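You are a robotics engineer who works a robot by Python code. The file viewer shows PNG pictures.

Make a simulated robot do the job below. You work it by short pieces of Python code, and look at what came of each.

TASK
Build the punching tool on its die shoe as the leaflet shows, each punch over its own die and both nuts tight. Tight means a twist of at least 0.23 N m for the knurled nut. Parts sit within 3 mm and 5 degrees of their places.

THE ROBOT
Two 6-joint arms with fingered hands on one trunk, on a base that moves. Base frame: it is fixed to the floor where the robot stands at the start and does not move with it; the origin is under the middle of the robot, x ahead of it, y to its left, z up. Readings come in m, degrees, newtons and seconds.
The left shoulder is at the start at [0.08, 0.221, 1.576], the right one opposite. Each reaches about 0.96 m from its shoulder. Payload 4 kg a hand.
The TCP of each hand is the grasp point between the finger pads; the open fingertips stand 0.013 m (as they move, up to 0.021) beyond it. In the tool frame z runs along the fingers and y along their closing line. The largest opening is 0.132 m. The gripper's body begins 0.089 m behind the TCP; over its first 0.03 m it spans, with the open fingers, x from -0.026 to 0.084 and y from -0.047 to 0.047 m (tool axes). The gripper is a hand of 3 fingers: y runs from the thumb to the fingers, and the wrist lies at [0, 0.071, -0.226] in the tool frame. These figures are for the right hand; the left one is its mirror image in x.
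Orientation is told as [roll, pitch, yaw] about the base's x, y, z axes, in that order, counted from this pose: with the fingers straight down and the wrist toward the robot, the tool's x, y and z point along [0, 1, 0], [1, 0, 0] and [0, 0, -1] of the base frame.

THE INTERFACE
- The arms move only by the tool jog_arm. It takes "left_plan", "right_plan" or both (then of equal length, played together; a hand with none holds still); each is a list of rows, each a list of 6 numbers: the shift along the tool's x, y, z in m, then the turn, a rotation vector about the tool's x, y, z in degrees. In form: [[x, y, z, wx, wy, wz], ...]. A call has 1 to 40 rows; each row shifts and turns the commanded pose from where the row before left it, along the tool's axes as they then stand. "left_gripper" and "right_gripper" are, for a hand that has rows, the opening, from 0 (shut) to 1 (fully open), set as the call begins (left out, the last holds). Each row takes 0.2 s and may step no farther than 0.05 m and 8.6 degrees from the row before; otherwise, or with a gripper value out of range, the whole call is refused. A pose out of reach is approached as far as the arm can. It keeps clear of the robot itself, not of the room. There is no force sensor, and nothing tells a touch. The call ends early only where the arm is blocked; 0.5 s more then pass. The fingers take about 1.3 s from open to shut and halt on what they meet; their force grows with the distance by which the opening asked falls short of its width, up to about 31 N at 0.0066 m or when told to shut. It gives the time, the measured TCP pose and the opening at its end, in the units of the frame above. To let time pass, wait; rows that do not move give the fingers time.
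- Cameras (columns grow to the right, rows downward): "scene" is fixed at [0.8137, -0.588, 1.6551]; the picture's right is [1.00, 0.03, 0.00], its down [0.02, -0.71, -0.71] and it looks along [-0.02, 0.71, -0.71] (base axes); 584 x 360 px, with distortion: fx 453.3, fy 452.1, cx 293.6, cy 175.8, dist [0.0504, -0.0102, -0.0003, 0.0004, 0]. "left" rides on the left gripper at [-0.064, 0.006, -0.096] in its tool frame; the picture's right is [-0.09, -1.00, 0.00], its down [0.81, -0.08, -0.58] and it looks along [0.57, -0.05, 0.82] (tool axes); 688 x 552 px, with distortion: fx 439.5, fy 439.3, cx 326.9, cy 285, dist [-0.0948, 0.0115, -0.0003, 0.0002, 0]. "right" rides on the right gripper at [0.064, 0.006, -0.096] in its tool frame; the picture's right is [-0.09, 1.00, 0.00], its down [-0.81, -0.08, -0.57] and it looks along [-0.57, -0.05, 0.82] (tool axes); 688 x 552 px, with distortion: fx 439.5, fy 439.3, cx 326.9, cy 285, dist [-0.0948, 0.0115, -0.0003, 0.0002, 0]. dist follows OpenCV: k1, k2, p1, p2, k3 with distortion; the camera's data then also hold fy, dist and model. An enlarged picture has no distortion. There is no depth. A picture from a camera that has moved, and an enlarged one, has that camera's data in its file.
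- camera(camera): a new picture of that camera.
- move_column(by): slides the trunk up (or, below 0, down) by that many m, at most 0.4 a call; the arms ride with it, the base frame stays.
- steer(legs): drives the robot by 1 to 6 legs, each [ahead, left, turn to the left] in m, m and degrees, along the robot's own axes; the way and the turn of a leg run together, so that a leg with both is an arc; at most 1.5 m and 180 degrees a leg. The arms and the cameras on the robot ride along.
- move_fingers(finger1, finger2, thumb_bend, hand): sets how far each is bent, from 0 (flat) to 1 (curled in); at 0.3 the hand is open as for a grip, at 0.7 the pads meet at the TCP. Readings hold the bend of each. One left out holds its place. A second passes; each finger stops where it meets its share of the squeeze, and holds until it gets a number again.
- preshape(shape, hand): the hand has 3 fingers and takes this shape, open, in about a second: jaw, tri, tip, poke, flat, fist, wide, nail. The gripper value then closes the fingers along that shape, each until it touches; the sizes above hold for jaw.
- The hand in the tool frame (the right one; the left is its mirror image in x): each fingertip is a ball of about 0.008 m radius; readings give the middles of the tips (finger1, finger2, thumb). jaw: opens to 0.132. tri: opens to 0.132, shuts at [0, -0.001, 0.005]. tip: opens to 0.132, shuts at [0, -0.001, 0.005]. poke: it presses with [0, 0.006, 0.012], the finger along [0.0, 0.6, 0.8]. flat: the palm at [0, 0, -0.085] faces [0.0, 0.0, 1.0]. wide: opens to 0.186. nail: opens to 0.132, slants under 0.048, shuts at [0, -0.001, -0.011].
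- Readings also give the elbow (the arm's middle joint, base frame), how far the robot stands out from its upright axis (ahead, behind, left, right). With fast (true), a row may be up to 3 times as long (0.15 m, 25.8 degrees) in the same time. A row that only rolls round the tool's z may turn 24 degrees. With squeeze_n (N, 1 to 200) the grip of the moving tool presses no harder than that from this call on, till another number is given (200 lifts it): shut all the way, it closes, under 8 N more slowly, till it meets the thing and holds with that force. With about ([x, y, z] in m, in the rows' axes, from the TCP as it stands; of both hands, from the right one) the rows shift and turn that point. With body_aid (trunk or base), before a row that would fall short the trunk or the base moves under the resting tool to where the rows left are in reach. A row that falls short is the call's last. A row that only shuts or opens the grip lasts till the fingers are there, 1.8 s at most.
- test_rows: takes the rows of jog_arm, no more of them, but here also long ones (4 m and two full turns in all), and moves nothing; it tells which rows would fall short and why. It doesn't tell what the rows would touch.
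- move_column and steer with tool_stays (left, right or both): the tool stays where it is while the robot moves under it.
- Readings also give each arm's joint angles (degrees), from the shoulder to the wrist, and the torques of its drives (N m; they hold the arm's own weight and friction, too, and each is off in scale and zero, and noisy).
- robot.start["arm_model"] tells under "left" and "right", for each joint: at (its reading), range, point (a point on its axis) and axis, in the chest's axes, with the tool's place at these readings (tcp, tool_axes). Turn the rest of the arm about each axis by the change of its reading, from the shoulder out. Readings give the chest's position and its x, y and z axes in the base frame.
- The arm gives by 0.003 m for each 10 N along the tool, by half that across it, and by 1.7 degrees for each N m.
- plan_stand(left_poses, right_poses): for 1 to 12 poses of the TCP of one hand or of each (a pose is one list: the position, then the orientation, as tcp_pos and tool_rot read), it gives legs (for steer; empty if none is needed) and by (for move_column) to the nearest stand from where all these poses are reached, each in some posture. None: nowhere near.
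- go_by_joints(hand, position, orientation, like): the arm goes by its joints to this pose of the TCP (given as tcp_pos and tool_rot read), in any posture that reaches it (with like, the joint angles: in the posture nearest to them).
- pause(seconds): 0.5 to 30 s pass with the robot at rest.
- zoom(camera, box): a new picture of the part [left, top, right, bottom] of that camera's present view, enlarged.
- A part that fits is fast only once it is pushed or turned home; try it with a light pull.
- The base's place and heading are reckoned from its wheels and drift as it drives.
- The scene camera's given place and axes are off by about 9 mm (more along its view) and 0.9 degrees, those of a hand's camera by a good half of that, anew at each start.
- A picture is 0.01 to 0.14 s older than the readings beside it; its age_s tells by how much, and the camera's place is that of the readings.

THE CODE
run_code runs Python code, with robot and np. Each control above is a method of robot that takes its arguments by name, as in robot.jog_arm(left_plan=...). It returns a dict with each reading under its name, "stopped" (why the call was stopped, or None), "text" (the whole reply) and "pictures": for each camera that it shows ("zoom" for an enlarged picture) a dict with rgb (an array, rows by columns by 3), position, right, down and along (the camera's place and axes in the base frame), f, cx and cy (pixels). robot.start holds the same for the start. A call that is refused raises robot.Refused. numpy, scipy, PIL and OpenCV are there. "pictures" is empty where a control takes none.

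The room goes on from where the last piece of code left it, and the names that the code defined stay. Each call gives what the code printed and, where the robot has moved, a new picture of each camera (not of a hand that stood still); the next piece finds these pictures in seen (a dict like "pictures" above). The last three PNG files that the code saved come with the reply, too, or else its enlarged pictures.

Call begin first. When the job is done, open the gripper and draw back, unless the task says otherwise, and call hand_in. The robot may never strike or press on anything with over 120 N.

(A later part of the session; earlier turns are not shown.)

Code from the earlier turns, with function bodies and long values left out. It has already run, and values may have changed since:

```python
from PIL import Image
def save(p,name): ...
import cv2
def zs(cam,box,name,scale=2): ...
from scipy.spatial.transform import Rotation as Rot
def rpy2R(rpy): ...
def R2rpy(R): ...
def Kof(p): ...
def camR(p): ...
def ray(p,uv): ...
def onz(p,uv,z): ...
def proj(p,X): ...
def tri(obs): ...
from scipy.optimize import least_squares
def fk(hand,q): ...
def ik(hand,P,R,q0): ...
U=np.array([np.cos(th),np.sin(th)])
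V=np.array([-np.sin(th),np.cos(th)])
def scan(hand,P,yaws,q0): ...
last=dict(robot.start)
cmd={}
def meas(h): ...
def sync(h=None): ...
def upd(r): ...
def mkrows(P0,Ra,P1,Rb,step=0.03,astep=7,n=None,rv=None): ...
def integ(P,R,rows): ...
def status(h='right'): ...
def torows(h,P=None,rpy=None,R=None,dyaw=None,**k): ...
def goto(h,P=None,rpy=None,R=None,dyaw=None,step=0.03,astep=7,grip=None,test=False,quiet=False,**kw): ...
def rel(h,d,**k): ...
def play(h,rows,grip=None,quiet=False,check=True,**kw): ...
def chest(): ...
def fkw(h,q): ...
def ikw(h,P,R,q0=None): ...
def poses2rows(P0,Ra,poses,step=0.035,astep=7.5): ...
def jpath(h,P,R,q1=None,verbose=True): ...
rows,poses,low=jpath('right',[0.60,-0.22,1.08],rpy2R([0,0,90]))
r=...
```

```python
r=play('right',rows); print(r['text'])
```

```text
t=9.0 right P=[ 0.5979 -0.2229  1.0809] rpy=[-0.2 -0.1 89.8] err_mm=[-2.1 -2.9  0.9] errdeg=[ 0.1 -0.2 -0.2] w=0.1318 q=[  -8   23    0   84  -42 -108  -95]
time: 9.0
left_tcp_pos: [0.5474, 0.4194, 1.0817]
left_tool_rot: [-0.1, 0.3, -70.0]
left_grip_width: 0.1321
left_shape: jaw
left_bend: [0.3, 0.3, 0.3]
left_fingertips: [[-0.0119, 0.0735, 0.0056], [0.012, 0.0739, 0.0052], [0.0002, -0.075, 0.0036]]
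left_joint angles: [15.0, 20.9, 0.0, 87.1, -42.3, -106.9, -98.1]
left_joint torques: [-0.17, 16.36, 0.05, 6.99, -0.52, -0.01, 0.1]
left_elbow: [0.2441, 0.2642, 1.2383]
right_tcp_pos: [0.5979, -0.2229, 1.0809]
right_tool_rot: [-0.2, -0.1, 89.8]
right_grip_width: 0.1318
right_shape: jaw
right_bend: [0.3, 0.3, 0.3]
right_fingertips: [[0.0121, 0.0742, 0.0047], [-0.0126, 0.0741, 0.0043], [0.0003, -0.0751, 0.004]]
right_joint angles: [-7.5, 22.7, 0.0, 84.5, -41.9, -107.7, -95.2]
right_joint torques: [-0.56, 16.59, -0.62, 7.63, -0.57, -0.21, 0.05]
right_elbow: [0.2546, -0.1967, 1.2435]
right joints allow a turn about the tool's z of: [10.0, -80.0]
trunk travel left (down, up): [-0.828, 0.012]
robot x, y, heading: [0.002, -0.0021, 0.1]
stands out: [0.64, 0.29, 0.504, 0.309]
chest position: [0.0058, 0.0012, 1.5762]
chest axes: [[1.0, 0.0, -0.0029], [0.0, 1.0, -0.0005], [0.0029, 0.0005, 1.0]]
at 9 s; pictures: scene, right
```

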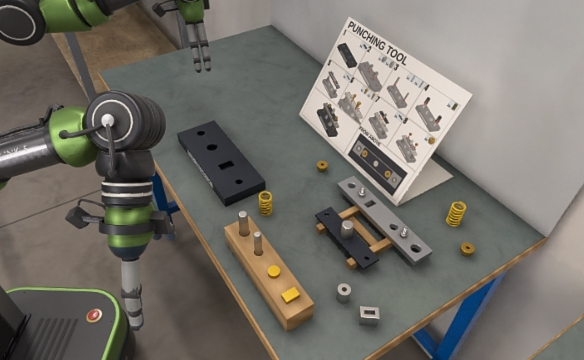

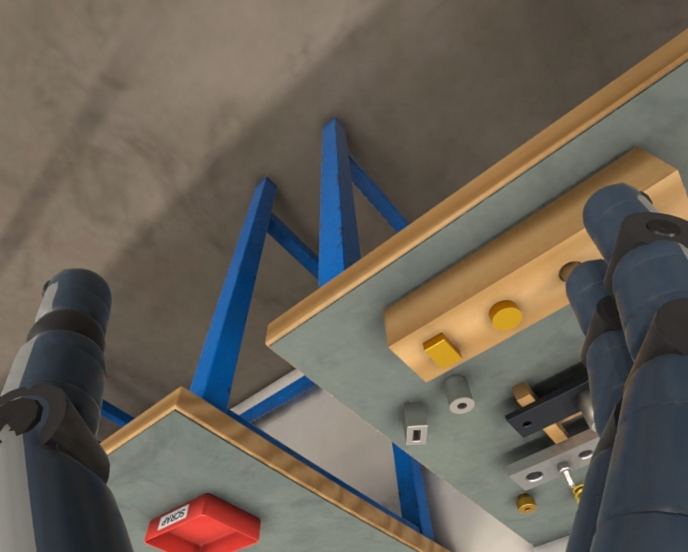

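```python
S1=seen['scene']
def uv2xy(u,v): return U*u+V*v
def W(u,v,z): return np.r_[uv2xy(u,v),z]
def B(X): X=np.array(X); return np.r_[X[:2]@U,X[:2]@V,X[2]]
t=uv2xy(0.14,-0.14); print(t)
r=upd(robot.steer(legs=[[float(t[0]),float(t[1]),0],[0,0,33.5]])); print(r['text']); sync()
```

```text
[ 0.194  -0.0395]
time: 12.7
left_tcp_pos: [0.4186, 0.6124, 1.0812]
left_tool_rot: [0.0, 0.2, -36.3]
left_grip_width: 0.1321
left_shape: jaw
left_bend: [0.3, 0.3, 0.3]
left_fingertips: [[-0.0119, 0.0735, 0.0056], [0.012, 0.0739, 0.0052], [0.0002, -0.075, 0.0036]]
left_joint angles: [15.0, 20.9, 0.0, 87.2, -42.1, -106.8, -98.0]
left_joint torques: [-0.14, 16.45, 0.01, 7.5, -0.62, -0.04, 0.04]
left_elbow: [0.2488, 0.3141, 1.2422]
right_tcp_pos: [0.8158, 0.1045, 1.0821]
right_tool_rot: [-0.3, 0.0, 123.3]
right_grip_width: 0.1318
right_shape: jaw
right_bend: [0.3, 0.3, 0.3]
right_fingertips: [[0.0121, 0.0742, 0.0047], [-0.0126, 0.0741, 0.0043], [0.0003, -0.0751, 0.004]]
right_joint angles: [-7.5, 22.8, 0.0, 84.3, -41.9, -107.6, -95.1]
right_joint torques: [-0.83, 16.68, -0.73, 7.6, -0.52, -0.21, 0.05]
right_elbow: [0.5187, -0.0618, 1.2478]
trunk travel left (down, up): [-0.828, 0.012]
robot x, y, heading: [0.195, -0.0431, 33.4]
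stands out: [0.64, 0.29, 0.503, 0.31]
chest position: [0.1962, -0.0366, 1.576]
chest axes: [[0.8336, 0.5524, -0.0031], [-0.5524, 0.8336, -0.0001], [0.0025, 0.0018, 1.0]]
at 13 s; pictures: scene, right, left
```

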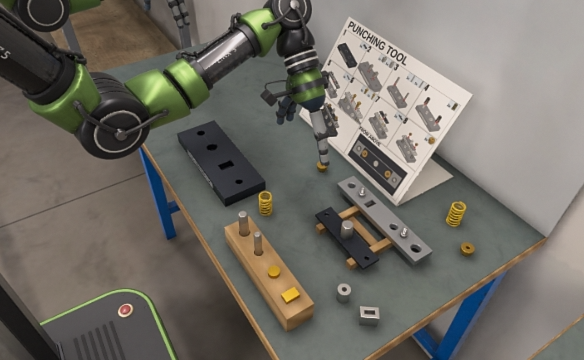

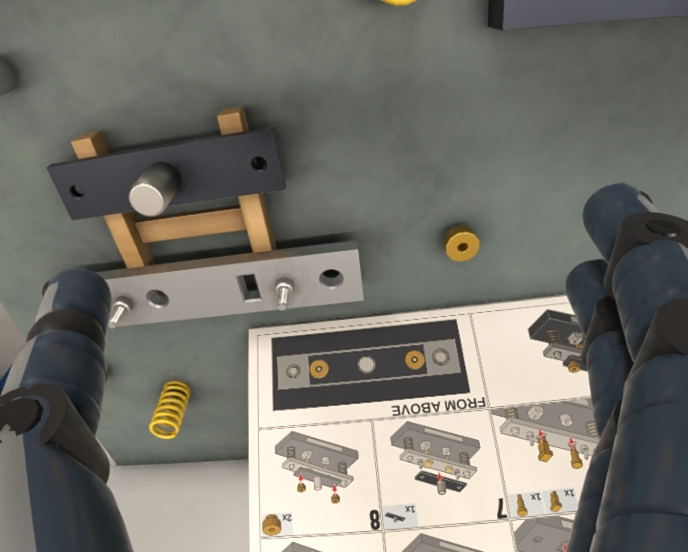

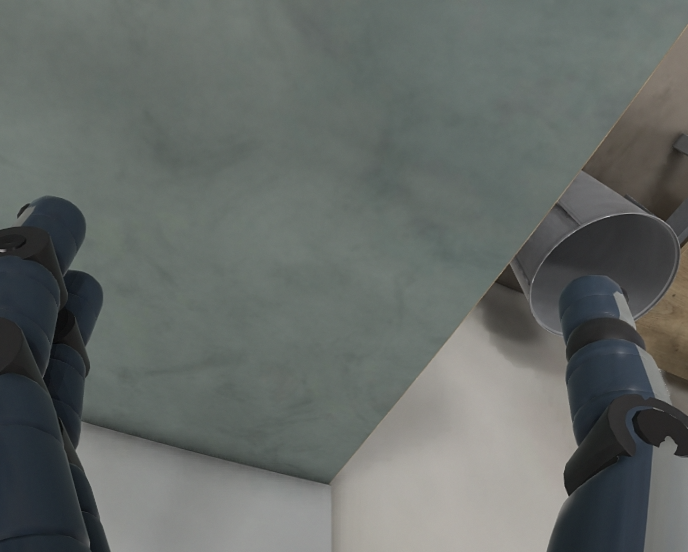

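```python
HD=33.5
views=[]
def snap(h='right',tag=None,store=True):
    r=upd(robot.camera(camera=h)); p=r['pictures'][h]
    p=dict(p); p['tcp']=meas(h); p['hand']=h; p['tag']=tag; p['q']=last[h+'_joint angles']
    if store: views.append(p)
    return p
def RB(yaw,tu=0,tv=0):
    # yaw relative to bench normal; tilts about bench u and v axes
    return Rot.from_rotvec(np.radians(np.r_[U*tu+V*tv,0])).as_matrix()@rpy2R([0,0,HD+yaw])
def jgo(h,P,R,minz=0.98,q1=None,**k):
    rows,poses,low=jpath(h,P,R,q1=q1,verbose=False)
    if low<minz: print('low',low); raise RuntimeError('too low')
    return play(h,rows,**k)
def sheet(ps,name,cols=3,s=0.6):
    ims=[cv2.resize(p['rgb'] if isinstance(p,dict) else p,None,fx=s,fy=s,interpolation=cv2.INTER_AREA) for p in ps]
    h=max(i.shape[0] for i in ims);w=max(i.shape[1] for i in ims)
    rows=(len(ims)+cols-1)//cols; out=np.zeros((rows*h,cols*w,3),np.uint8)
    for k,i in enumerate(ims): out[k//cols*h:k//cols*h+i.shape[0],k%cols*w:k%cols*w+i.shape[1]]=i
    Image.fromarray(out).save(name)
r=robot.camera(camera='right'); print(r.keys())
snap()
plan=[((0.60,-0.16,1.04),90,0,0),((0.60,-0.13,1.0),110,0,0),((0.62,-0.20,1.02),150,0,0),((0.64,-0.22,1.02),185,0,0),((0.62,-0.1,1.02),130,0,0),((0.64,-0.16,1.06),100,0,15)]
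for (u,v,z),y,tu,tv in plan:
    q,e=ikw('right',W(u,v,z),RB(y,tu,tv)); print(np.round(q),round(e,1))
```

```text
dict_keys(['stopped', 'text', 'taken', 'pictures'])
[ -35.   10.    0.   93.  -37. -115.  -71.] 29.7
[ -40.   13.    0.   84.  -40. -108.  -79.] 0.0
[ -30.    2.    0.  101.  -34.  -82. -122.] 0.0
[ -21.   -0.    0.  104.  -11.  -65. -163.] 0.0
[-41.  15.   0.  85. -41. -99. -95.] 0.0
[ -30.   24.    0.   76.  -36. -115.  -91.] 30.2
at 13 s; pictures: none, as the robot has not moved
```

```python
plan=[((0.62,-0.20,1.02),150,0,0),((0.64,-0.22,1.02),185,0,0),((0.66,-0.17,1.0),195,0,0),((0.62,-0.1,1.02),130,0,0),((0.60,-0.13,1.0),110,0,0),((0.62,-0.14,0.985),85,0,0)]
for (u,v,z),y,tu,tv in plan:
    try:
        jgo('right',W(u,v,z),RB(y,tu,tv),minz=0.97); snap()
    except RuntimeError as e: print(e)
sheet(views[1:],'v.png')
```

```text
t=15.6 right P=[0.6268 0.1764 1.0208] rpy=[   0.2   -0.2 -176.3] err_mm=[-0.6  1.   0.8] errdeg=[-0.2  0.2  0.2] w=0.1318 q=[ -30    2    0  102  -34  -83 -122]
t=18.0 right P=[0.6545 0.1707 1.019 ] rpy=[   0.1    0.2 -141.8] err_mm=[-0.6  0.9 -1. ] errdeg=[ 0.  -0.2 -0.3] w=0.1318 q=[ -21   -1    0  105  -12  -65 -162]
t=18.9 right P=[0.6432 0.2231 0.9984] rpy=[   0.1    0.1 -131.6] err_mm=[-1.   0.6 -1.6] errdeg=[ 0.  -0.1 -0.1] w=0.1318 q=[ -25    4    0   96   -8  -60 -168]
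t=22.4 right P=[0.5721 0.26   1.0203] rpy=[ -0.1  -0.2 163.6] err_mm=[-0.1  1.2  0.3] errdeg=[0.2 0.2 0.1] w=0.1318 q=[-42  14   0  86 -41 -99 -96]
t=23.6 right P=[0.5705 0.2224 0.9995] rpy=[ -0.2   0.  143.6] err_mm=[-1.6 -0.4 -0.5] errdeg=[ 0.2 -0.1  0.1] w=0.1318 q=[ -40   12    0   86  -40 -108  -79]
IK fail 7.161000892064003 [ -35.2723   18.5316    0.       73.7135  -33.0678 -115.      -58.6413]
ik
at 24 s; pictures: scene, right, v.png
```

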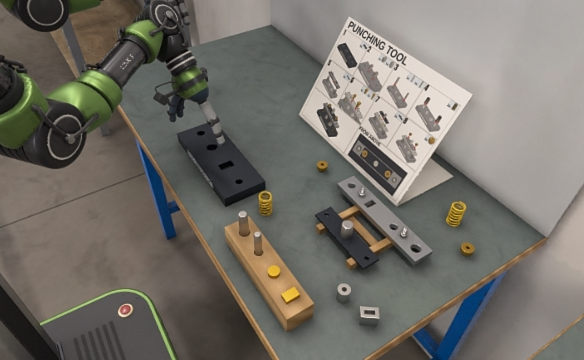

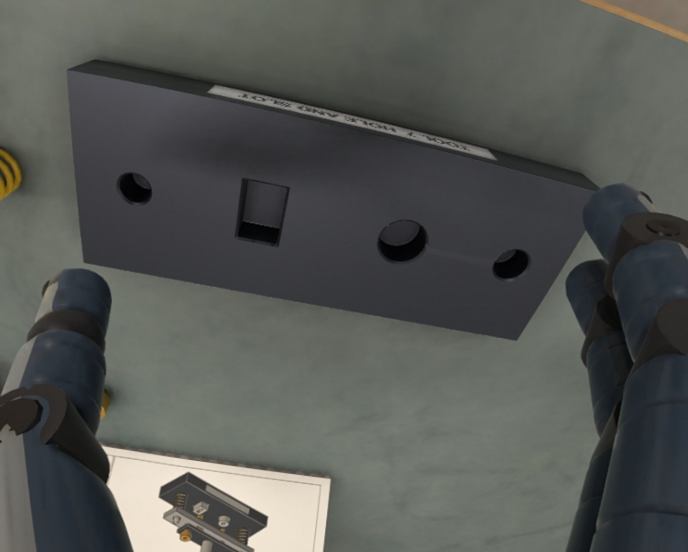

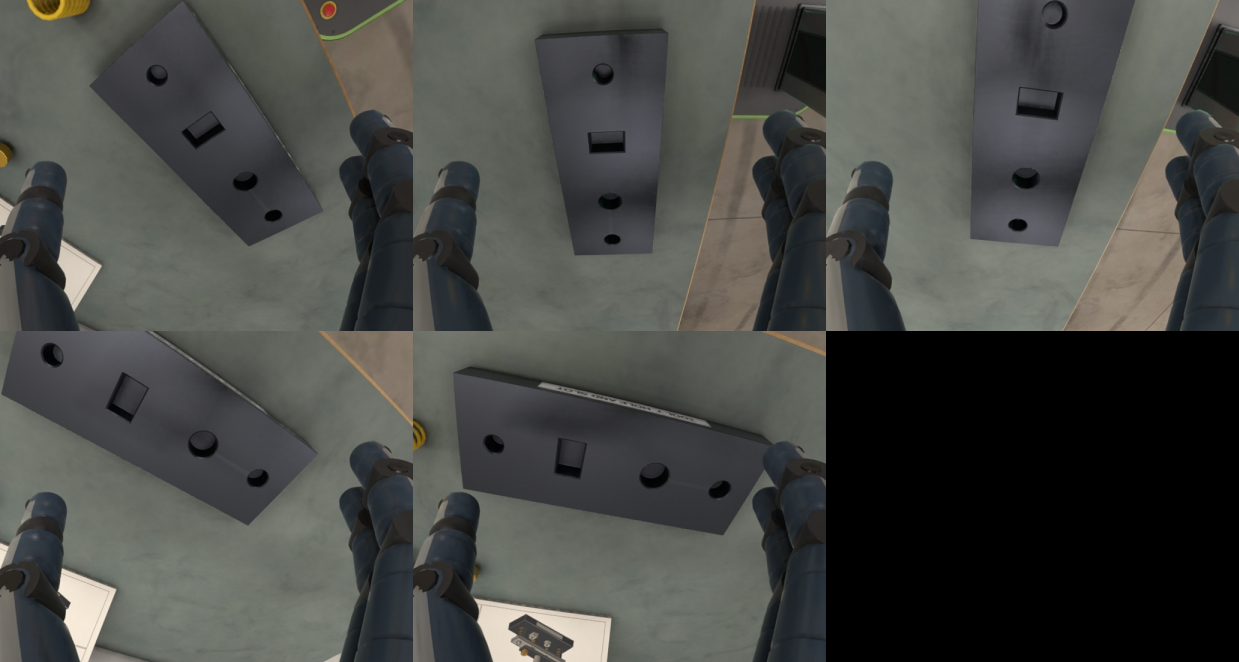

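```python
def zoom(cam,box,name=None,scale=1.5):
    r=robot.zoom(camera=cam,box=[int(x) for x in box]); p=dict(r['pictures']['zoom'])
    if cam!='scene': p['tcp']=meas(cam); p['hand']=cam
    if name:
        im=Image.fromarray(p['rgb']); im.resize((int(im.width*scale),int(im.height*scale)),Image.LANCZOS).save(name)
    return p
a=zoom('right',[100,140,320,280],'l1.png'); b=zoom('right',[355,185,555,310],'l2.png')
print({k:(v if k!='rgb' else v.shape) for k,v in a.items()})
p=views[-1]; P,R=p['tcp']; print(R.T@(p['position']-P), R.T@camR(p))
p=views[-3]; P,R=p['tcp']; print(R.T@(p['position']-P), R.T@camR(p))
```

```text
{'position': array([0.5283, 0.1756, 1.0978]), 'right': array([-0.7475,  0.6643, -0.0001]), 'down': array([0.5413, 0.6091, 0.5795]), 'along': array([ 0.3851,  0.4331, -0.815 ]), 'f': 1322.2, 'cx': 708.7, 'cy': 507.7, 'age_s': 0.123, 'rgb': (548, 688, 3), 'tcp': (array([0.5705, 0.2224, 0.9995]), array([[-0.5934, -0.8049,  0.0021],
       [-0.8049,  0.5934,  0.0028],
       [-0.0035,  0.    , -1.    ]])), 'hand': 'right'}
[ 0.0624  0.0062 -0.0985] [[-0.0912 -0.8136 -0.5743]
 [ 0.9958 -0.0742 -0.0529]
 [ 0.0004 -0.5767  0.817 ]]
[ 0.0624  0.0058 -0.0988] [[-0.0924 -0.8144 -0.5728]
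 [ 0.9957 -0.0763 -0.052 ]
 [-0.0013 -0.5752  0.818 ]]
at 24 s; pictures: l1.png, l2.png
```

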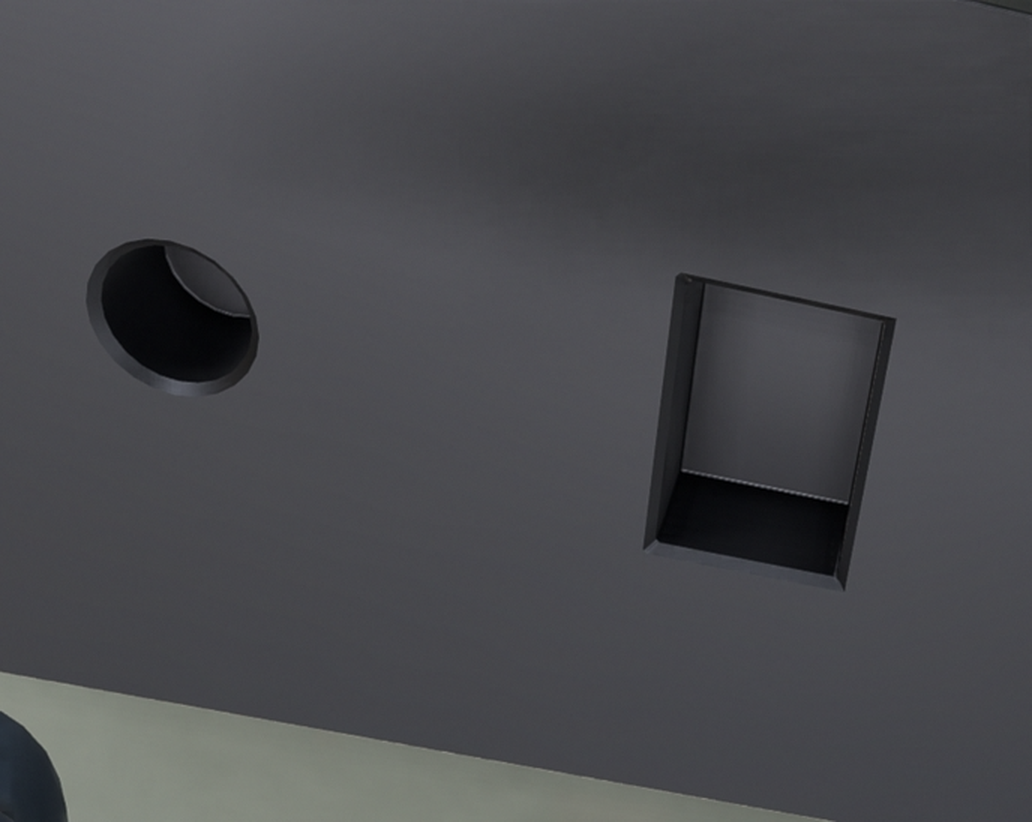

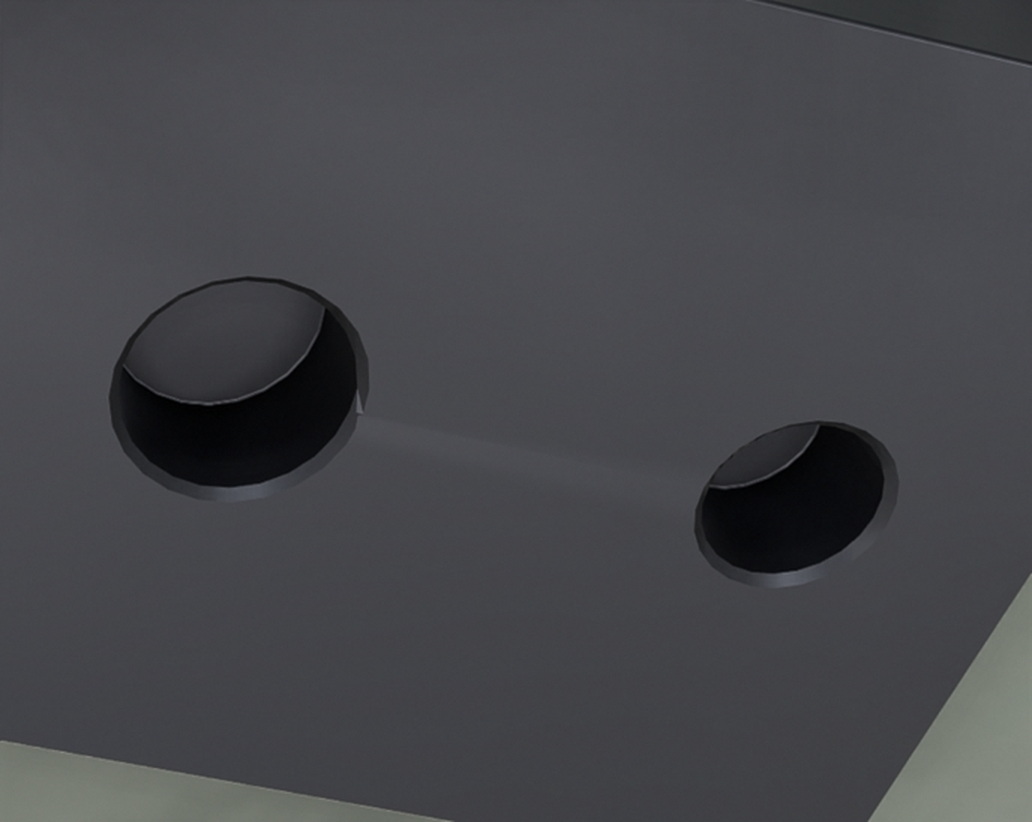

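```python
plan=[((0.66,-0.13,1.0),110,0,-20),((0.68,-0.10,1.0),70,15,-20),((0.68,-0.08,0.99),30,15,-25),((0.68,-0.10,0.99),-10,15,-25),((0.70,-0.13,1.0),-40,10,-15),((0.70,-0.13,1.0),-70,0,0),((0.66,-0.13,1.0),-100,0,0),((0.64,-0.15,1.0),150,-20,0),((0.64,-0.1,1.0),150,20,0),((0.60,-0.18,1.0),140,0,20)]
q=None
for (u,v,z),y,tu,tv in plan:
    q,e=ikw('right',W(u,v,z),RB(y,tu,tv),q); print((u,v,z),y,tu,tv,np.round(q),round(e,1))
```

```text
(0.66, -0.13, 1.0) 110 0 -20 [-41.  11.   0.  83. -50. -95. -67.] 0.0
(0.68, -0.1, 1.0) 70 15 -20 [ -33.   16.    0.   81.  -22. -105.  -36.] 0.0
(0.68, -0.08, 0.99) 30 15 -25 [ -31.   17.    0.   78.    1. -106.    1.] 0.0
(0.68, -0.1, 0.99) -10 15 -25 [ -24.   14.    0.   81.   25. -101.   30.] 0.0
(0.7, -0.13, 1.0) -40 10 -15 [ -17.   19.    0.   76.   38. -100.   56.] 0.0
(0.7, -0.13, 1.0) -70 0 0 [-18.  24.   0.  68.  40. -93.  90.] 0.0
(0.66, -0.13, 1.0) -100 0 0 [-21.  12.   0.  86.  35. -77. 119.] 0.0
(0.64, -0.15, 1.0) 150 -20 0 [-14.  -5.   0. 101.  10. -44. 172.] 209.1
(0.64, -0.1, 1.0) 150 20 0 [-13.  -6.   0.  84.  56. -22. 172.] 157.7
(0.6, -0.18, 1.0) 140 0 20 [ -2.  -5.   0.  99.  24. -60. 172.] 223.3
at 24 s; pictures: none, as the robot has not moved
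```

```python
n0=len(views)
plan=[((0.62,-0.15,1.0),150,-20,0),((0.64,-0.1,1.0),150,20,0),((0.62,-0.18,1.0),150,0,15),((0.66,-0.13,1.0),110,0,-20),((0.68,-0.10,1.0),70,15,-20),((0.68,-0.08,0.99),30,15,-25),((0.68,-0.10,0.99),-10,15,-25),((0.70,-0.13,1.0),-40,10,-15),((0.70,-0.13,1.0),-70,0,0),((0.66,-0.13,1.0),-100,0,0)]
for (u,v,z),y,tu,tv in plan:
    try:
        jgo('right',W(u,v,z),RB(y,tu,tv),minz=0.945); snap()
    except RuntimeError as e: print(e)
sheet(views[n0:],'v.png',cols=4,s=0.5)
```

```text
t=25.7 right P=[0.597  0.2193 1.    ] rpy=[  17.7    9.8 -175. ] err_mm=[-2.8  2.2  0. ] errdeg=[-0.2  0.  -0.1] w=0.1318 q=[ -44   13    0   80  -52  -91 -115]
t=27.6 right P=[0.5886 0.2707 0.9991] rpy=[ -17.5   -9.8 -174.8] err_mm=[-0.3  0.8 -0.9] errdeg=[ 0.  -0.   0.2] w=0.1318 q=[ -31    6    0   94  -20  -72 -111]
t=28.9 right P=[0.6147 0.193  1.0006] rpy=[   7.6  -13.1 -177.3] err_mm=[-1.7  0.9  0.6] errdeg=[0.  0.1 0.1] w=0.1318 q=[ -29   11    0   89  -26  -90 -126]
t=31.8 right P=[0.6212 0.2573 0.9998] rpy=[-18.9   6.4 142.1] err_mm=[-0.9  1.4 -0.2] errdeg=[ 0.2  0.2 -0.3] w=0.1318 q=[-41  11   0  84 -50 -96 -66]
t=33.8 right P=[0.6234 0.2924 1.0003] rpy=[-14.3 -20.6 106.1] err_mm=[1.2 0.5 0.3] errdeg=[-0.1 -0.  -0. ] w=0.1318 q=[ -34   16    0   82  -22 -105  -36]
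t=35.9 right P=[0.6089 0.3094 0.9899] rpy=[  0.8 -29.2  63.1] err_mm=[-2.3  0.8 -0.1] errdeg=[ 0.1  0.2 -0.1] w=0.1318 q=[ -31   17    0   79    1 -106    2]
t=37.6 right P=[0.6202 0.2921 0.9908] rpy=[ 20.2 -21.6  19.6] err_mm=[-2.   0.2  0.8] errdeg=[0.1 0.  0. ] w=0.1318 q=[ -24   13    0   82   25 -101   31]
t=39.3 right P=[0.6551 0.2787 0.9984] rpy=[17.4 -5.  -7.1] err_mm=[-0.4  0.7 -1.6] errdeg=[ 0.1 -0.   0.2] w=0.1318 q=[ -17   18    0   77   38 -100   56]
t=41.0 right P=[0.6542 0.28   0.9991] rpy=[ -0.1   0.2 -36.2] err_mm=[-1.3  2.  -0.9] errdeg=[0.  0.2 0.3] w=0.1318 q=[-18  24   0  69  40 -94  90]
t=42.8 right P=[0.6204 0.2569 0.9984] rpy=[ -0.3   0.2 -66.5] err_mm=[-1.7  1.  -1.6] errdeg=[0.1 0.4 0. ] w=0.1318 q=[-21  11   0  87  35 -77 119]
at 43 s; pictures: scene, right, v.png
```

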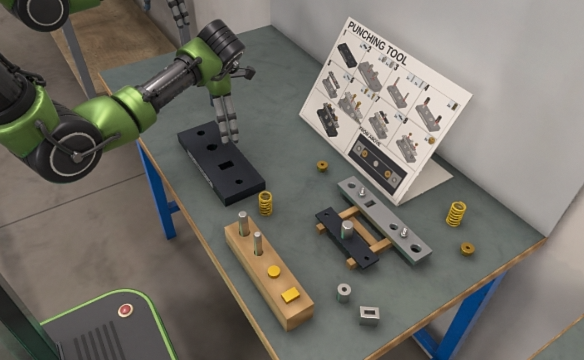

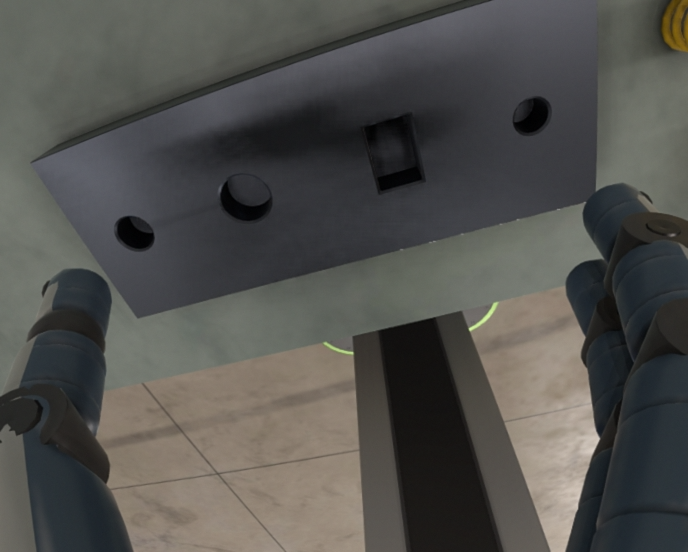

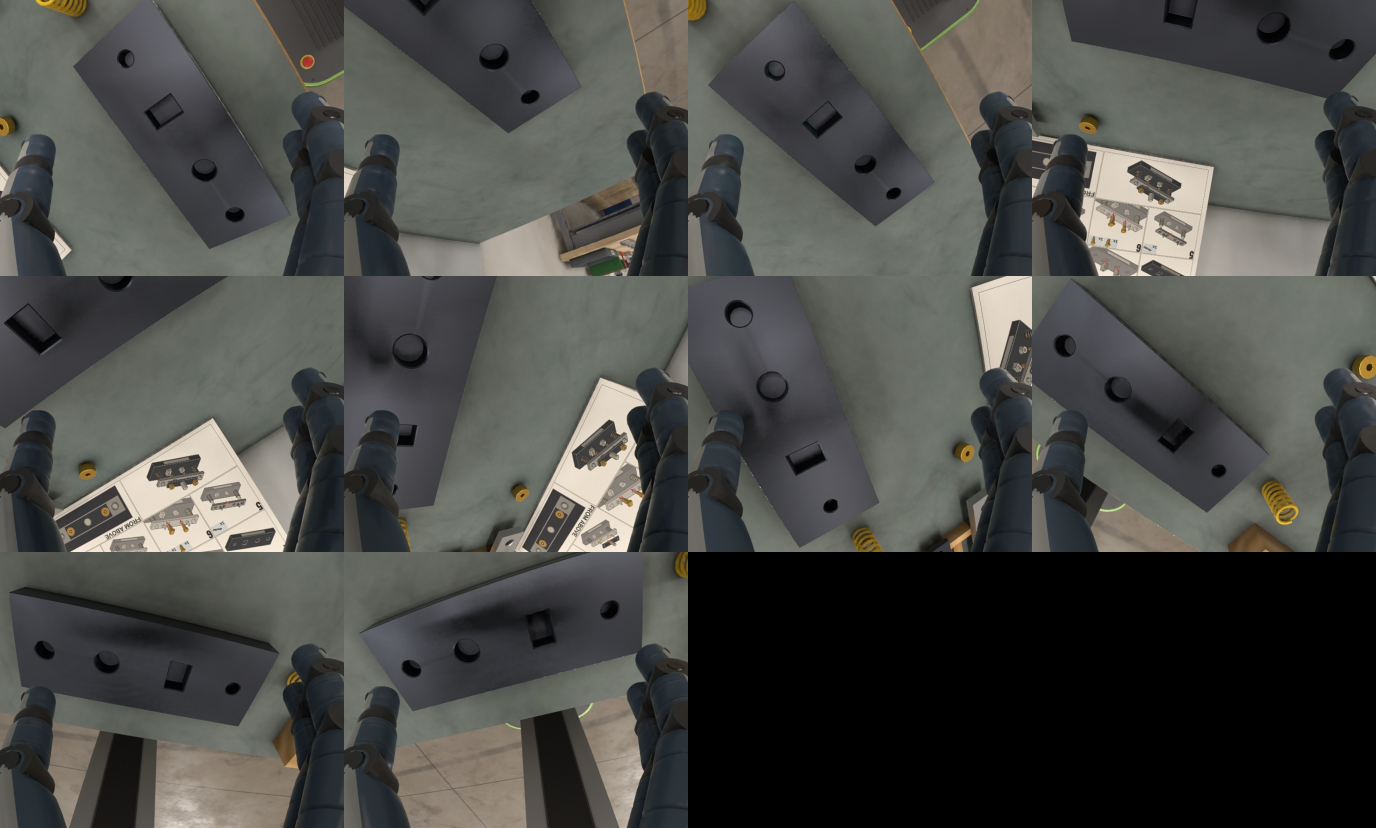

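```python
import pickle
pickle.dump(views,open('views.pkl','wb'))
A_,B_=views[5],views[15]
for n,a,b in [('small',(135,188),(532,115)),('rect',(263,212),(394,153)),('round',(402,241),(245,197)),('big',(511,264),(134,233)),('BL',(517,340),(31,162))]:
    X,e=tri([(A_,a),(B_,b)]); print(n,X,B(X),e)
for uv in [(68,70),(84,262),(517,340),(600,189)]: print(B(onz(A_,[uv],0.885)[0]))
```

```text
small [0.6641 0.1733 0.8856] [ 0.6495 -0.222   0.8856] [array([-5.1, -0.2]), array([-5.7,  0.9])]
rect [0.6247 0.2279 0.8845] [ 0.6467 -0.1548  0.8845] [array([-5.9, -1.1]), array([-6.4,  1.7])]
round [0.5791 0.2916 0.8846] [ 0.6438 -0.0765  0.8846] [array([-4.7, -1.8]), array([-5. ,  2.1])]
big [0.5396 0.3458 0.8853] [ 0.6408 -0.0095  0.8853] [array([-4., -2.]), array([-4.2,  2.2])]
BL [0.5651 0.4026 0.8851] [0.6934 0.0239 0.8851] [array([-3.9, -2.4]), array([-5.3,  2.6])]
[ 0.5969 -0.2528  0.885 ]
[ 0.7045 -0.2491  0.885 ]
[0.6947 0.0276 0.885 ]
[0.5856 0.0183 0.885 ]
at 43 s; pictures: none, as the robot has not moved
```

```python
from scipy.ndimage import map_coordinates, gaussian_filter
fmask=np.zeros((552,688),np.uint8)
cv2.fillPoly(fmask,[np.array([(0,370),(30,300),(35,262),(115,260),(122,420),(145,552),(0,552)]),np.array([(688,200),(640,172),(578,178),(572,250),(556,262),(572,420),(558,552),(688,552)])],1)
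# initial hand-eye
HE={}
def he0(h,vs):
    ts=[p['tcp'][1].T@(p['position']-p['tcp'][0]) for p in vs]; Rs=Rot.from_matrix([p['tcp'][1].T@camR(p) for p in vs]).mean().as_matrix()
    return np.mean(ts,0),Rs
HE0=he0('right',views); print(HE0)
def withpose(p,pos,Rc):
    q=dict(p); q['position']=pos; q['right'],q['down'],q['along']=Rc.T; return q
def recam(p,he,d=None):
    P,R=p['tcp']
    if d is not None: P=P+d[:3]; R=Rot.from_rotvec(d[3:]).as_matrix()@R
    return withpose(p,P+R@he[0],R@he[1])
def sample(img,uv): return map_coordinates(img,[uv[...,1],uv[...,0]],order=1,mode='nearest')
def findedge(gray,uv,nrm,rng,sign=1,minc=3):
    s=np.arange(-rng,rng+.01,0.25)
    pr=sample(gray,uv[:,None,:]+nrm[:,None,:]*s[None,:,None])
    g=(pr[:,4:]-pr[:,:-4]); g=np.abs(g) if sign==0 else g*sign
    k=g.argmax(1); kk=np.clip(k,1,g.shape[1]-2); i=np.arange(len(k))
    a,b,c=g[i,kk-1],g[i,kk],g[i,kk+1]; den=a-2*b+c
    off=np.where(np.abs(den)>1e-9,0.5*(a-c)/np.where(np.abs(den)>1e-9,den,1),0)
    ok=(b>minc)&(k==kk)
    return uv+nrm*(s[kk+2]+np.clip(off,-1,1)*.25)[:,None],ok
# shoe params: cu,cv,z,theta,L,Wd, hole s (3), r (3), 
def shoe_axes(th_): 
    ev=np.r_[V*np.cos(th_)-U*np.sin(th_),0]; eu=np.r_[U*np.cos(th_)+V*np.sin(th_),0]; return eu,ev
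def shoe_pts(m):
    cu,cv_,z,th_,L,Wd=m[:6]; c=W(cu,cv_,z); eu,ev=shoe_axes(th_)
    X=[];N=[];kind=[]
    for sg in (1,-1):
        for t in np.linspace(-.47,.47,24): X.append(c+sg*eu*Wd/2+ev*L*t);N.append(sg*eu);kind.append(0)
        for t in np.linspace(-.44,.44,12): X.append(c+sg*ev*L/2+eu*Wd*t);N.append(sg*ev);kind.append(0)
    for s,r in zip(m[6:9],m[9:12]):
        for a in np.linspace(0,2*np.pi,24,endpoint=False):
            n=eu*np.cos(a)+ev*np.sin(a); X.append(c+ev*s+n*r-np.array([0,0,0.001]));N.append(n);kind.append(1)
    return np.array(X),np.array(N),np.array(kind)
m=np.array([0.645,-0.113,0.885,np.radians(2.3),0.277,0.108,-0.108,0.038,0.105,0.007,0.011,0.0085])
cal=views[1:16]
grays=[gaussian_filter(p['rgb'].astype(float)[...,1],0.6) for p in cal]
x=np.r_[np.zeros(6),m,np.zeros(6*len(cal))]
def unpack(x): return (HE0[0]+x[:3],Rot.from_rotvec(x[3:6]).as_matrix()@HE0[1]),x[6:18],x[18:].reshape(-1,6)
def getobs(x,rng,holes):
    he,m,ds=unpack(x); X,N,kind=shoe_pts(m); obs=[]
    for p,g,d in zip(cal,grays,ds):
        c=recam(p,he,d); uv=proj(c,X); T=np.cross([0,0,1],N); tt=proj(c,X+T*1e-4)-uv; tt/=np.linalg.norm(tt,axis=1,keepdims=True)
        n=np.c_[tt[:,1],-tt[:,0]]; n*=np.sign(((proj(c,X+N*1e-4)-uv)*n).sum(1))[:,None]
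        view=X-c['position']; view/=np.linalg.norm(view,axis=1,keepdims=True)
        ins=(uv[:,0]>8)&(uv[:,0]<680)&(uv[:,1]>8)&(uv[:,1]<544)&(view@c['along']>0.6)
        ins[ins]&=fmask[uv[ins,1].astype(int),uv[ins,0].astype(int)]==0
        facing=(view*N).sum(1)
        use=ins&np.where(kind==0,facing>0.02,(facing>0.15)&holes)
        e,ok=findedge(g,uv,n,rng,1); use&=ok
        obs.append((np.where(use)[0],e[use],n[use]))
    return obs
def resid(x,obs,sp):
    he,m,ds=unpack(x); X,N,kind=shoe_pts(m); out=[]
    for p,(i,e,n),d in zip(cal,obs,ds):
        if len(i): out.append(((proj(recam(p,he,d),X[i])-e)*n).sum(1)/0.4)
    return np.concatenate(out+[(ds[:,:3]/0.0005/sp).ravel(),(ds[:,3:]/np.radians(0.12)/sp).ravel(),x[:3]/0.01,x[3:6]/0.03,(x[12:18]-m0[6:])/0.01])
m0=m.copy()
for rng,holes in [(16,False),(8,False),(7,True),(4,True),(2.5,True)]:
    obs=getobs(x,rng,holes)
    s=least_squares(resid,x,args=(obs,1),loss='soft_l1',x_scale=0.001,max_nfev=15); x=s.x
    n=sum(len(o[0]) for o in obs); print(rng,n,'rms px',np.sqrt(np.mean(s.fun[:n]**2))*.4,'med',np.median(np.abs(s.fun[:n]))*.4)
he,m,ds=unpack(x); print(he[0],np.degrees(x[3:6])); print(m,np.degrees(m[3])); print(np.c_[ds[:,:3]*1000,np.degrees(ds[:,3:])].round(2))
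```

```text
(array([ 0.0634,  0.0064, -0.0975]), array([[-0.0927, -0.8145, -0.5727],
       [ 0.9957, -0.0758, -0.0533],
       [ 0.    , -0.5752,  0.818 ]]))
16 605 rms px 0.345598937597422 med 0.19917860786940755
8 612 rms px 0.25569406016551727 med 0.15923861426562302
7 894 rms px 0.5618301642399527 med 0.2056299478600241
4 986 rms px 0.6323005902837512 med 0.22069887956484707
2.5 966 rms px 0.5369154860190232 med 0.21332939274619955
[ 0.0656  0.0054 -0.0934] [ 0.1862 -0.1071  0.6272]
[ 0.6449 -0.1162  0.8806  0.0249  0.2768  0.1089 -0.1069  0.0392  0.1057  0.0089  0.0135  0.0112] 1.4284780550490777
[[ 0.67 -0.3   0.12 -0.01 -0.07 -0.25]
 [ 0.08 -0.64  0.5   0.02  0.11  0.14]
 [-0.07  0.42  0.76 -0.06 -0.02 -0.01]
 [-0.44 -0.19 -1.08  0.02  0.06  0.23]
 [ 1.32  1.01  0.25  0.15  0.04  0.16]
 [ 0.52  0.31 -0.34  0.27 -0.06 -0.35]
 [-0.31 -0.34  0.58 -0.06 -0.06 -0.2 ]
 [-0.04  2.79 -0.2   0.33 -0.08 -0.21]
 [ 0.12 -0.45 -0.59 -0.07 -0.01  0.13]
 [-0.79 -0.53 -0.22 -0.05  0.05  0.01]
 [-0.1   0.99  0.97  0.03 -0.03  0.02]
 [ 0.29  0.8  -1.41 -0.26 -0.3   0.2 ]
 [-0.41 -0.05  0.56  0.04  0.13 -0.16]
 [ 0.13 -0.93 -0.19  0.16 -0.26  0.12]
 [-0.3  -0.11 -0.15  0.02 -0.11 -0.19]]
at 43 s; pictures: none, as the robot has not moved
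```

```python
def draw(p,X,name,box=None,s=2,col=(255,0,0)):
    im=cv2.resize(p['rgb'],None,fx=s,fy=s,interpolation=cv2.INTER_CUBIC)
    im=(255*(im/255.)**0.7).astype(np.uint8)
    for u,v in proj(p,X):
        if abs(u)<5000 and abs(v)<5000: cv2.circle(im,(int(round((u+.5)*s-.5)),int(round((v+.5)*s-.5))),1,col,-1)
    if box: im=im[int(box[1]*s):int(box[3]*s),int(box[0]*s):int(box[2]*s)]
    if name: Image.fromarray(im).save(name)
    return im
X,N,kind=shoe_pts(m)
draw(recam(cal[4],he,ds[4]),X,'l1.png',box=[50,40,620,360])
draw(recam(cal[7],he,ds[7]),X,'l2.png',box=[30,0,620,470])
for p,d in zip(cal,ds):
    c=recam(p,he,d); P,R=p['tcp']
    f=fkw('right',p['q'])
    print('given-vs-tcp',np.round(1000*(p['position']-P-R@HE0[0]),1),np.round(np.degrees(Rot.from_matrix(camR(p)@(R@HE0[1]).T).as_rotvec()),2),' fitted cam shift',np.round(1000*(c['position']-P-R@he[0]),1),np.round(np.degrees(d[3:]),2))
```

```text
given-vs-tcp [0.7 0.5 1.2] [-0.03 -0.04 -0.11]  fitted cam shift [ 0.3 -0.3  0.1] [-0.01 -0.07 -0.25]
given-vs-tcp [1.6 1.9 0.9] [-0.09  0.02  0.15]  fitted cam shift [ 0.4 -0.6  0.4] [0.02 0.11 0.14]
given-vs-tcp [-0.3  1.1  1.3] [-0.05  0.06  0.02]  fitted cam shift [-0.1  0.5  0.8] [-0.06 -0.02 -0.01]
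given-vs-tcp [-1.8  0.3 -0.3] [-0.11 -0.04 -0.06]  fitted cam shift [-0.1 -0.3 -1.1] [0.02 0.06 0.23]
given-vs-tcp [0.8 0.7 1. ] [ 0.06 -0.09  0.09]  fitted cam shift [1.5 0.7 0.2] [0.15 0.04 0.16]
given-vs-tcp [ 0.8 -0.8 -0.4] [-0.05  0.03  0.02]  fitted cam shift [ 0.2 -0.1 -0.5] [ 0.27 -0.06 -0.35]
given-vs-tcp [-0.3  0.7  1.8] [ 0.08 -0.03 -0.16]  fitted cam shift [-0.7 -0.3  0.7] [-0.06 -0.06 -0.2 ]
given-vs-tcp [ 0.5 -0.2  0.8] [ 0.06 -0.02 -0.03]  fitted cam shift [-0.4  2.1 -0.5] [ 0.33 -0.08 -0.21]
given-vs-tcp [-0.1  0.6  0.1] [-0.08 -0.08  0.01]  fitted cam shift [ 0.2 -0.5 -0.5] [-0.07 -0.01  0.13]
given-vs-tcp [-0.6  1.8 -0.4] [ 0.08 -0.07  0.04]  fitted cam shift [-0.7 -0.5 -0.1] [-0.05  0.05  0.01]
given-vs-tcp [ 1.2  0.4 -1.6] [ 0.04 -0.08  0.04]  fitted cam shift [-0.1  0.9  0.9] [ 0.03 -0.03  0.02]
given-vs-tcp [ 0.6  2.4 -0.6] [-0.05  0.02 -0.19]  fitted cam shift [-0.3  1.1 -1.7] [-0.26 -0.3   0.2 ]
given-vs-tcp [-0.6  0.3  0.2] [ 0.01  0.07 -0.03]  fitted cam shift [-0.1 -0.1  0.6] [ 0.04  0.13 -0.16]
given-vs-tcp [0.2 1.4 0.9] [ 0.05 -0.06 -0.  ]  fitted cam shift [-0.4 -1.1  0.1] [ 0.16 -0.26  0.12]
given-vs-tcp [ 1.5  1.3 -0.6] [ 0.06 -0.08 -0.01]  fitted cam shift [-0.4 -0.3 -0. ] [ 0.02 -0.11 -0.19]
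at 43 s; pictures: l1.png, l2.png
```

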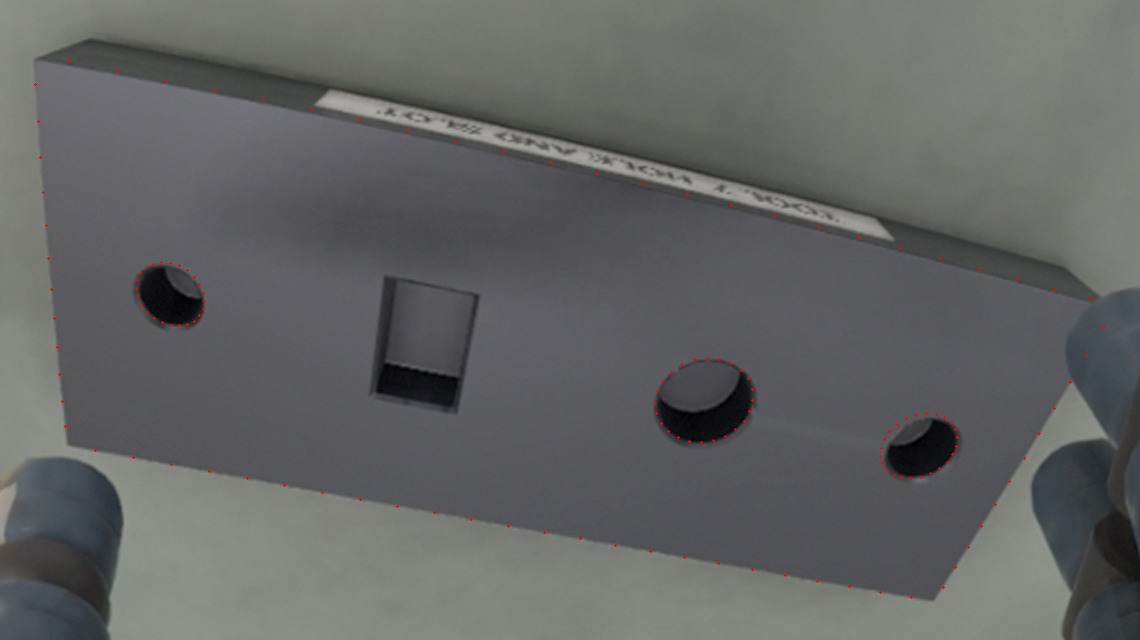

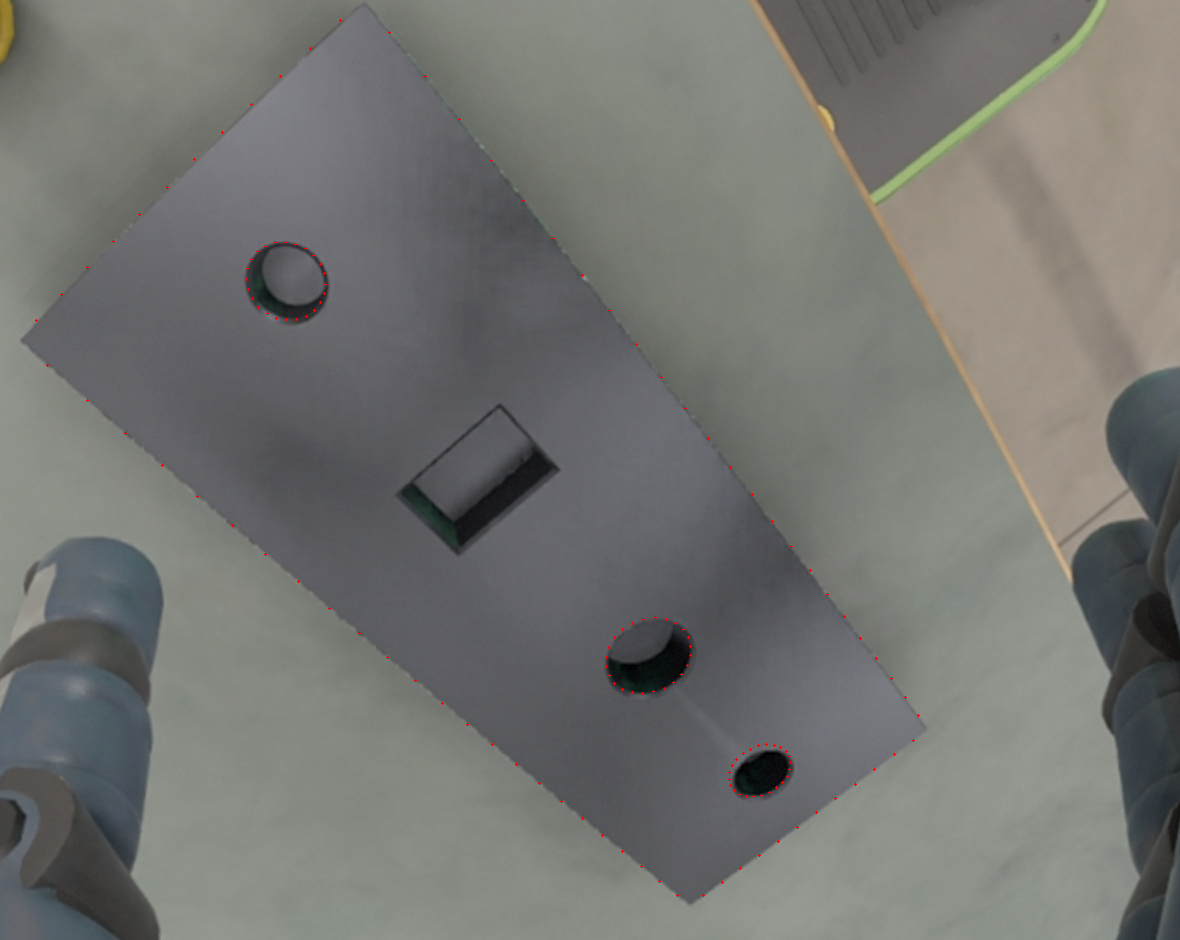

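```python
CH=0.0012
def shoe_pts(m):
    cu,cv_,z,th_,L,Wd=m[:6]; c=W(cu,cv_,z); eu,ev=shoe_axes(th_); dz=np.array([0,0,CH])
    X=[];N=[];kind=[]
    for sg in (1,-1):
        for t in np.linspace(-.47,.47,24): X.append(c+sg*eu*Wd/2+ev*L*t);N.append(sg*eu);kind.append(0)
        for t in np.linspace(-.44,.44,12): X.append(c+sg*ev*L/2+eu*Wd*t);N.append(sg*ev);kind.append(0)
    for s,r in zip(m[6:9],m[9:12]):
        for a in np.linspace(0,2*np.pi,24,endpoint=False):
            n=eu*np.cos(a)+ev*np.sin(a); X.append(c+ev*s+n*r-dz);N.append(n);kind.append(1)
    s,a,b=m[12:15]
    for sg in (1,-1):
        for t in np.linspace(-.35,.35,6):
            X.append(c+ev*s+sg*eu*a/2+ev*b*t-dz);N.append(sg*eu);kind.append(2)
            X.append(c+ev*s+sg*ev*b/2+eu*a*t-dz);N.append(sg*ev);kind.append(2)
    return np.array(X),np.array(N),np.array(kind)
def unpack(x): return (HE0[0]+x[:3],Rot.from_rotvec(x[3:6]).as_matrix()@HE0[1]),x[6:21],x[21:].reshape(-1,6)
def resid(x,obs,sp):
    he,m,ds=unpack(x); X,N,kind=shoe_pts(m); out=[]
    for p,(i,e,n),d in zip(cal,obs,ds):
        if len(i): out.append(((proj(recam(p,he,d),X[i])-e)*n).sum(1)/0.4)
    return np.concatenate(out+[(ds[:,:3]/0.0005/sp).ravel(),(ds[:,3:]/np.radians(0.12)/sp).ravel(),x[:3]/0.01,x[3:6]/0.03])
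m2=np.r_[m,-0.0392,0.033,0.021]; m2[8]=0.1069;m2[11]=0.0102
x=np.r_[x[:6],m2,x[18:]]
for rng,holes in [(3,True),(2.5,True),(2,True)]:
    obs=getobs(x,rng,holes)
    s=least_squares(resid,x,args=(obs,1),loss='cauchy',x_scale=0.001,max_nfev=15); x=s.x
    n=sum(len(o[0]) for o in obs); print(rng,n,'rms px',np.sqrt(np.mean(s.fun[:n]**2))*.4,'med',np.median(np.abs(s.fun[:n]))*.4)
he,m,ds=unpack(x); print(he[0],np.degrees(x[3:6])); print(m*1000,np.degrees(m[3])); print(np.c_[ds[:,:3]*1000,np.degrees(ds[:,3:])].round(2))
C=np.linalg.inv(s.jac.T@s.jac); print(np.sqrt(np.diag(C))[:21]*1000)
HE['right']=he; SH=m.copy()
X,N,kind=shoe_pts(m)
draw(recam(cal[4],he,ds[4]),X,'l1.png',box=[90,130,560,310],s=3)
draw(recam(cal[7],he,ds[7]),X,'l2.png',box=[120,90,460,430],s=3)
```

```text
3 1038 rms px 0.701213270910388 med 0.14458861527932707
2.5 1035 rms px 0.3038383162674023 med 0.1472939595276072
2 1053 rms px 0.24397111407767832 med 0.1463966835774133
[ 0.0681  0.0049 -0.0939] [ 0.1979 -0.3212  0.231 ]
[ 644.6599 -116.5486  878.3813   31.0479  281.0506  110.1562 -108.419    40.2993  108.4992    8.4262   13.427    10.4443  -40.0615   35.0836   23.1877] 1.7789121968163788
[[ 0.44 -0.34 -0.2  -0.09 -0.25 -0.29]
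 [-0.03 -0.31  0.17 -0.18  0.    0.08]
 [-0.66  0.97  0.12 -0.21 -0.12 -0.06]
 [-1.26 -0.39 -0.31 -0.05  0.03  0.18]
 [ 0.58  0.37  0.25  0.13 -0.07  0.05]
 [ 0.7   0.18 -0.45  0.16 -0.04 -0.36]
 [-1.05  0.1   0.16 -0.04 -0.05 -0.08]
 [ 0.93  2.29 -0.64  0.18  0.01 -0.16]
 [-0.1  -0.31 -0.05  0.01 -0.03  0.08]
 [-1.19  0.    0.12  0.08 -0.02 -0.01]
 [-0.04  1.73  0.21 -0.03 -0.02 -0.05]
 [ 0.07  0.12 -1.84 -0.05 -0.42  0.31]
 [-0.25 -0.01  0.24  0.03  0.06  0.03]
 [ 0.47 -0.27 -0.05  0.   -0.4   0.26]
 [-0.1   0.1   0.02 -0.24 -0.08 -0.09]]
[0.7443 0.511  0.9696 1.2977 1.4133 3.6323 0.3247 0.3177 1.7429 3.6577 2.121  0.8324 0.8137 0.3113 0.8215 0.0841 0.11   0.1052 0.3137 0.2751 0.225 ]
at 43 s; pictures: l1.png, l2.png
```

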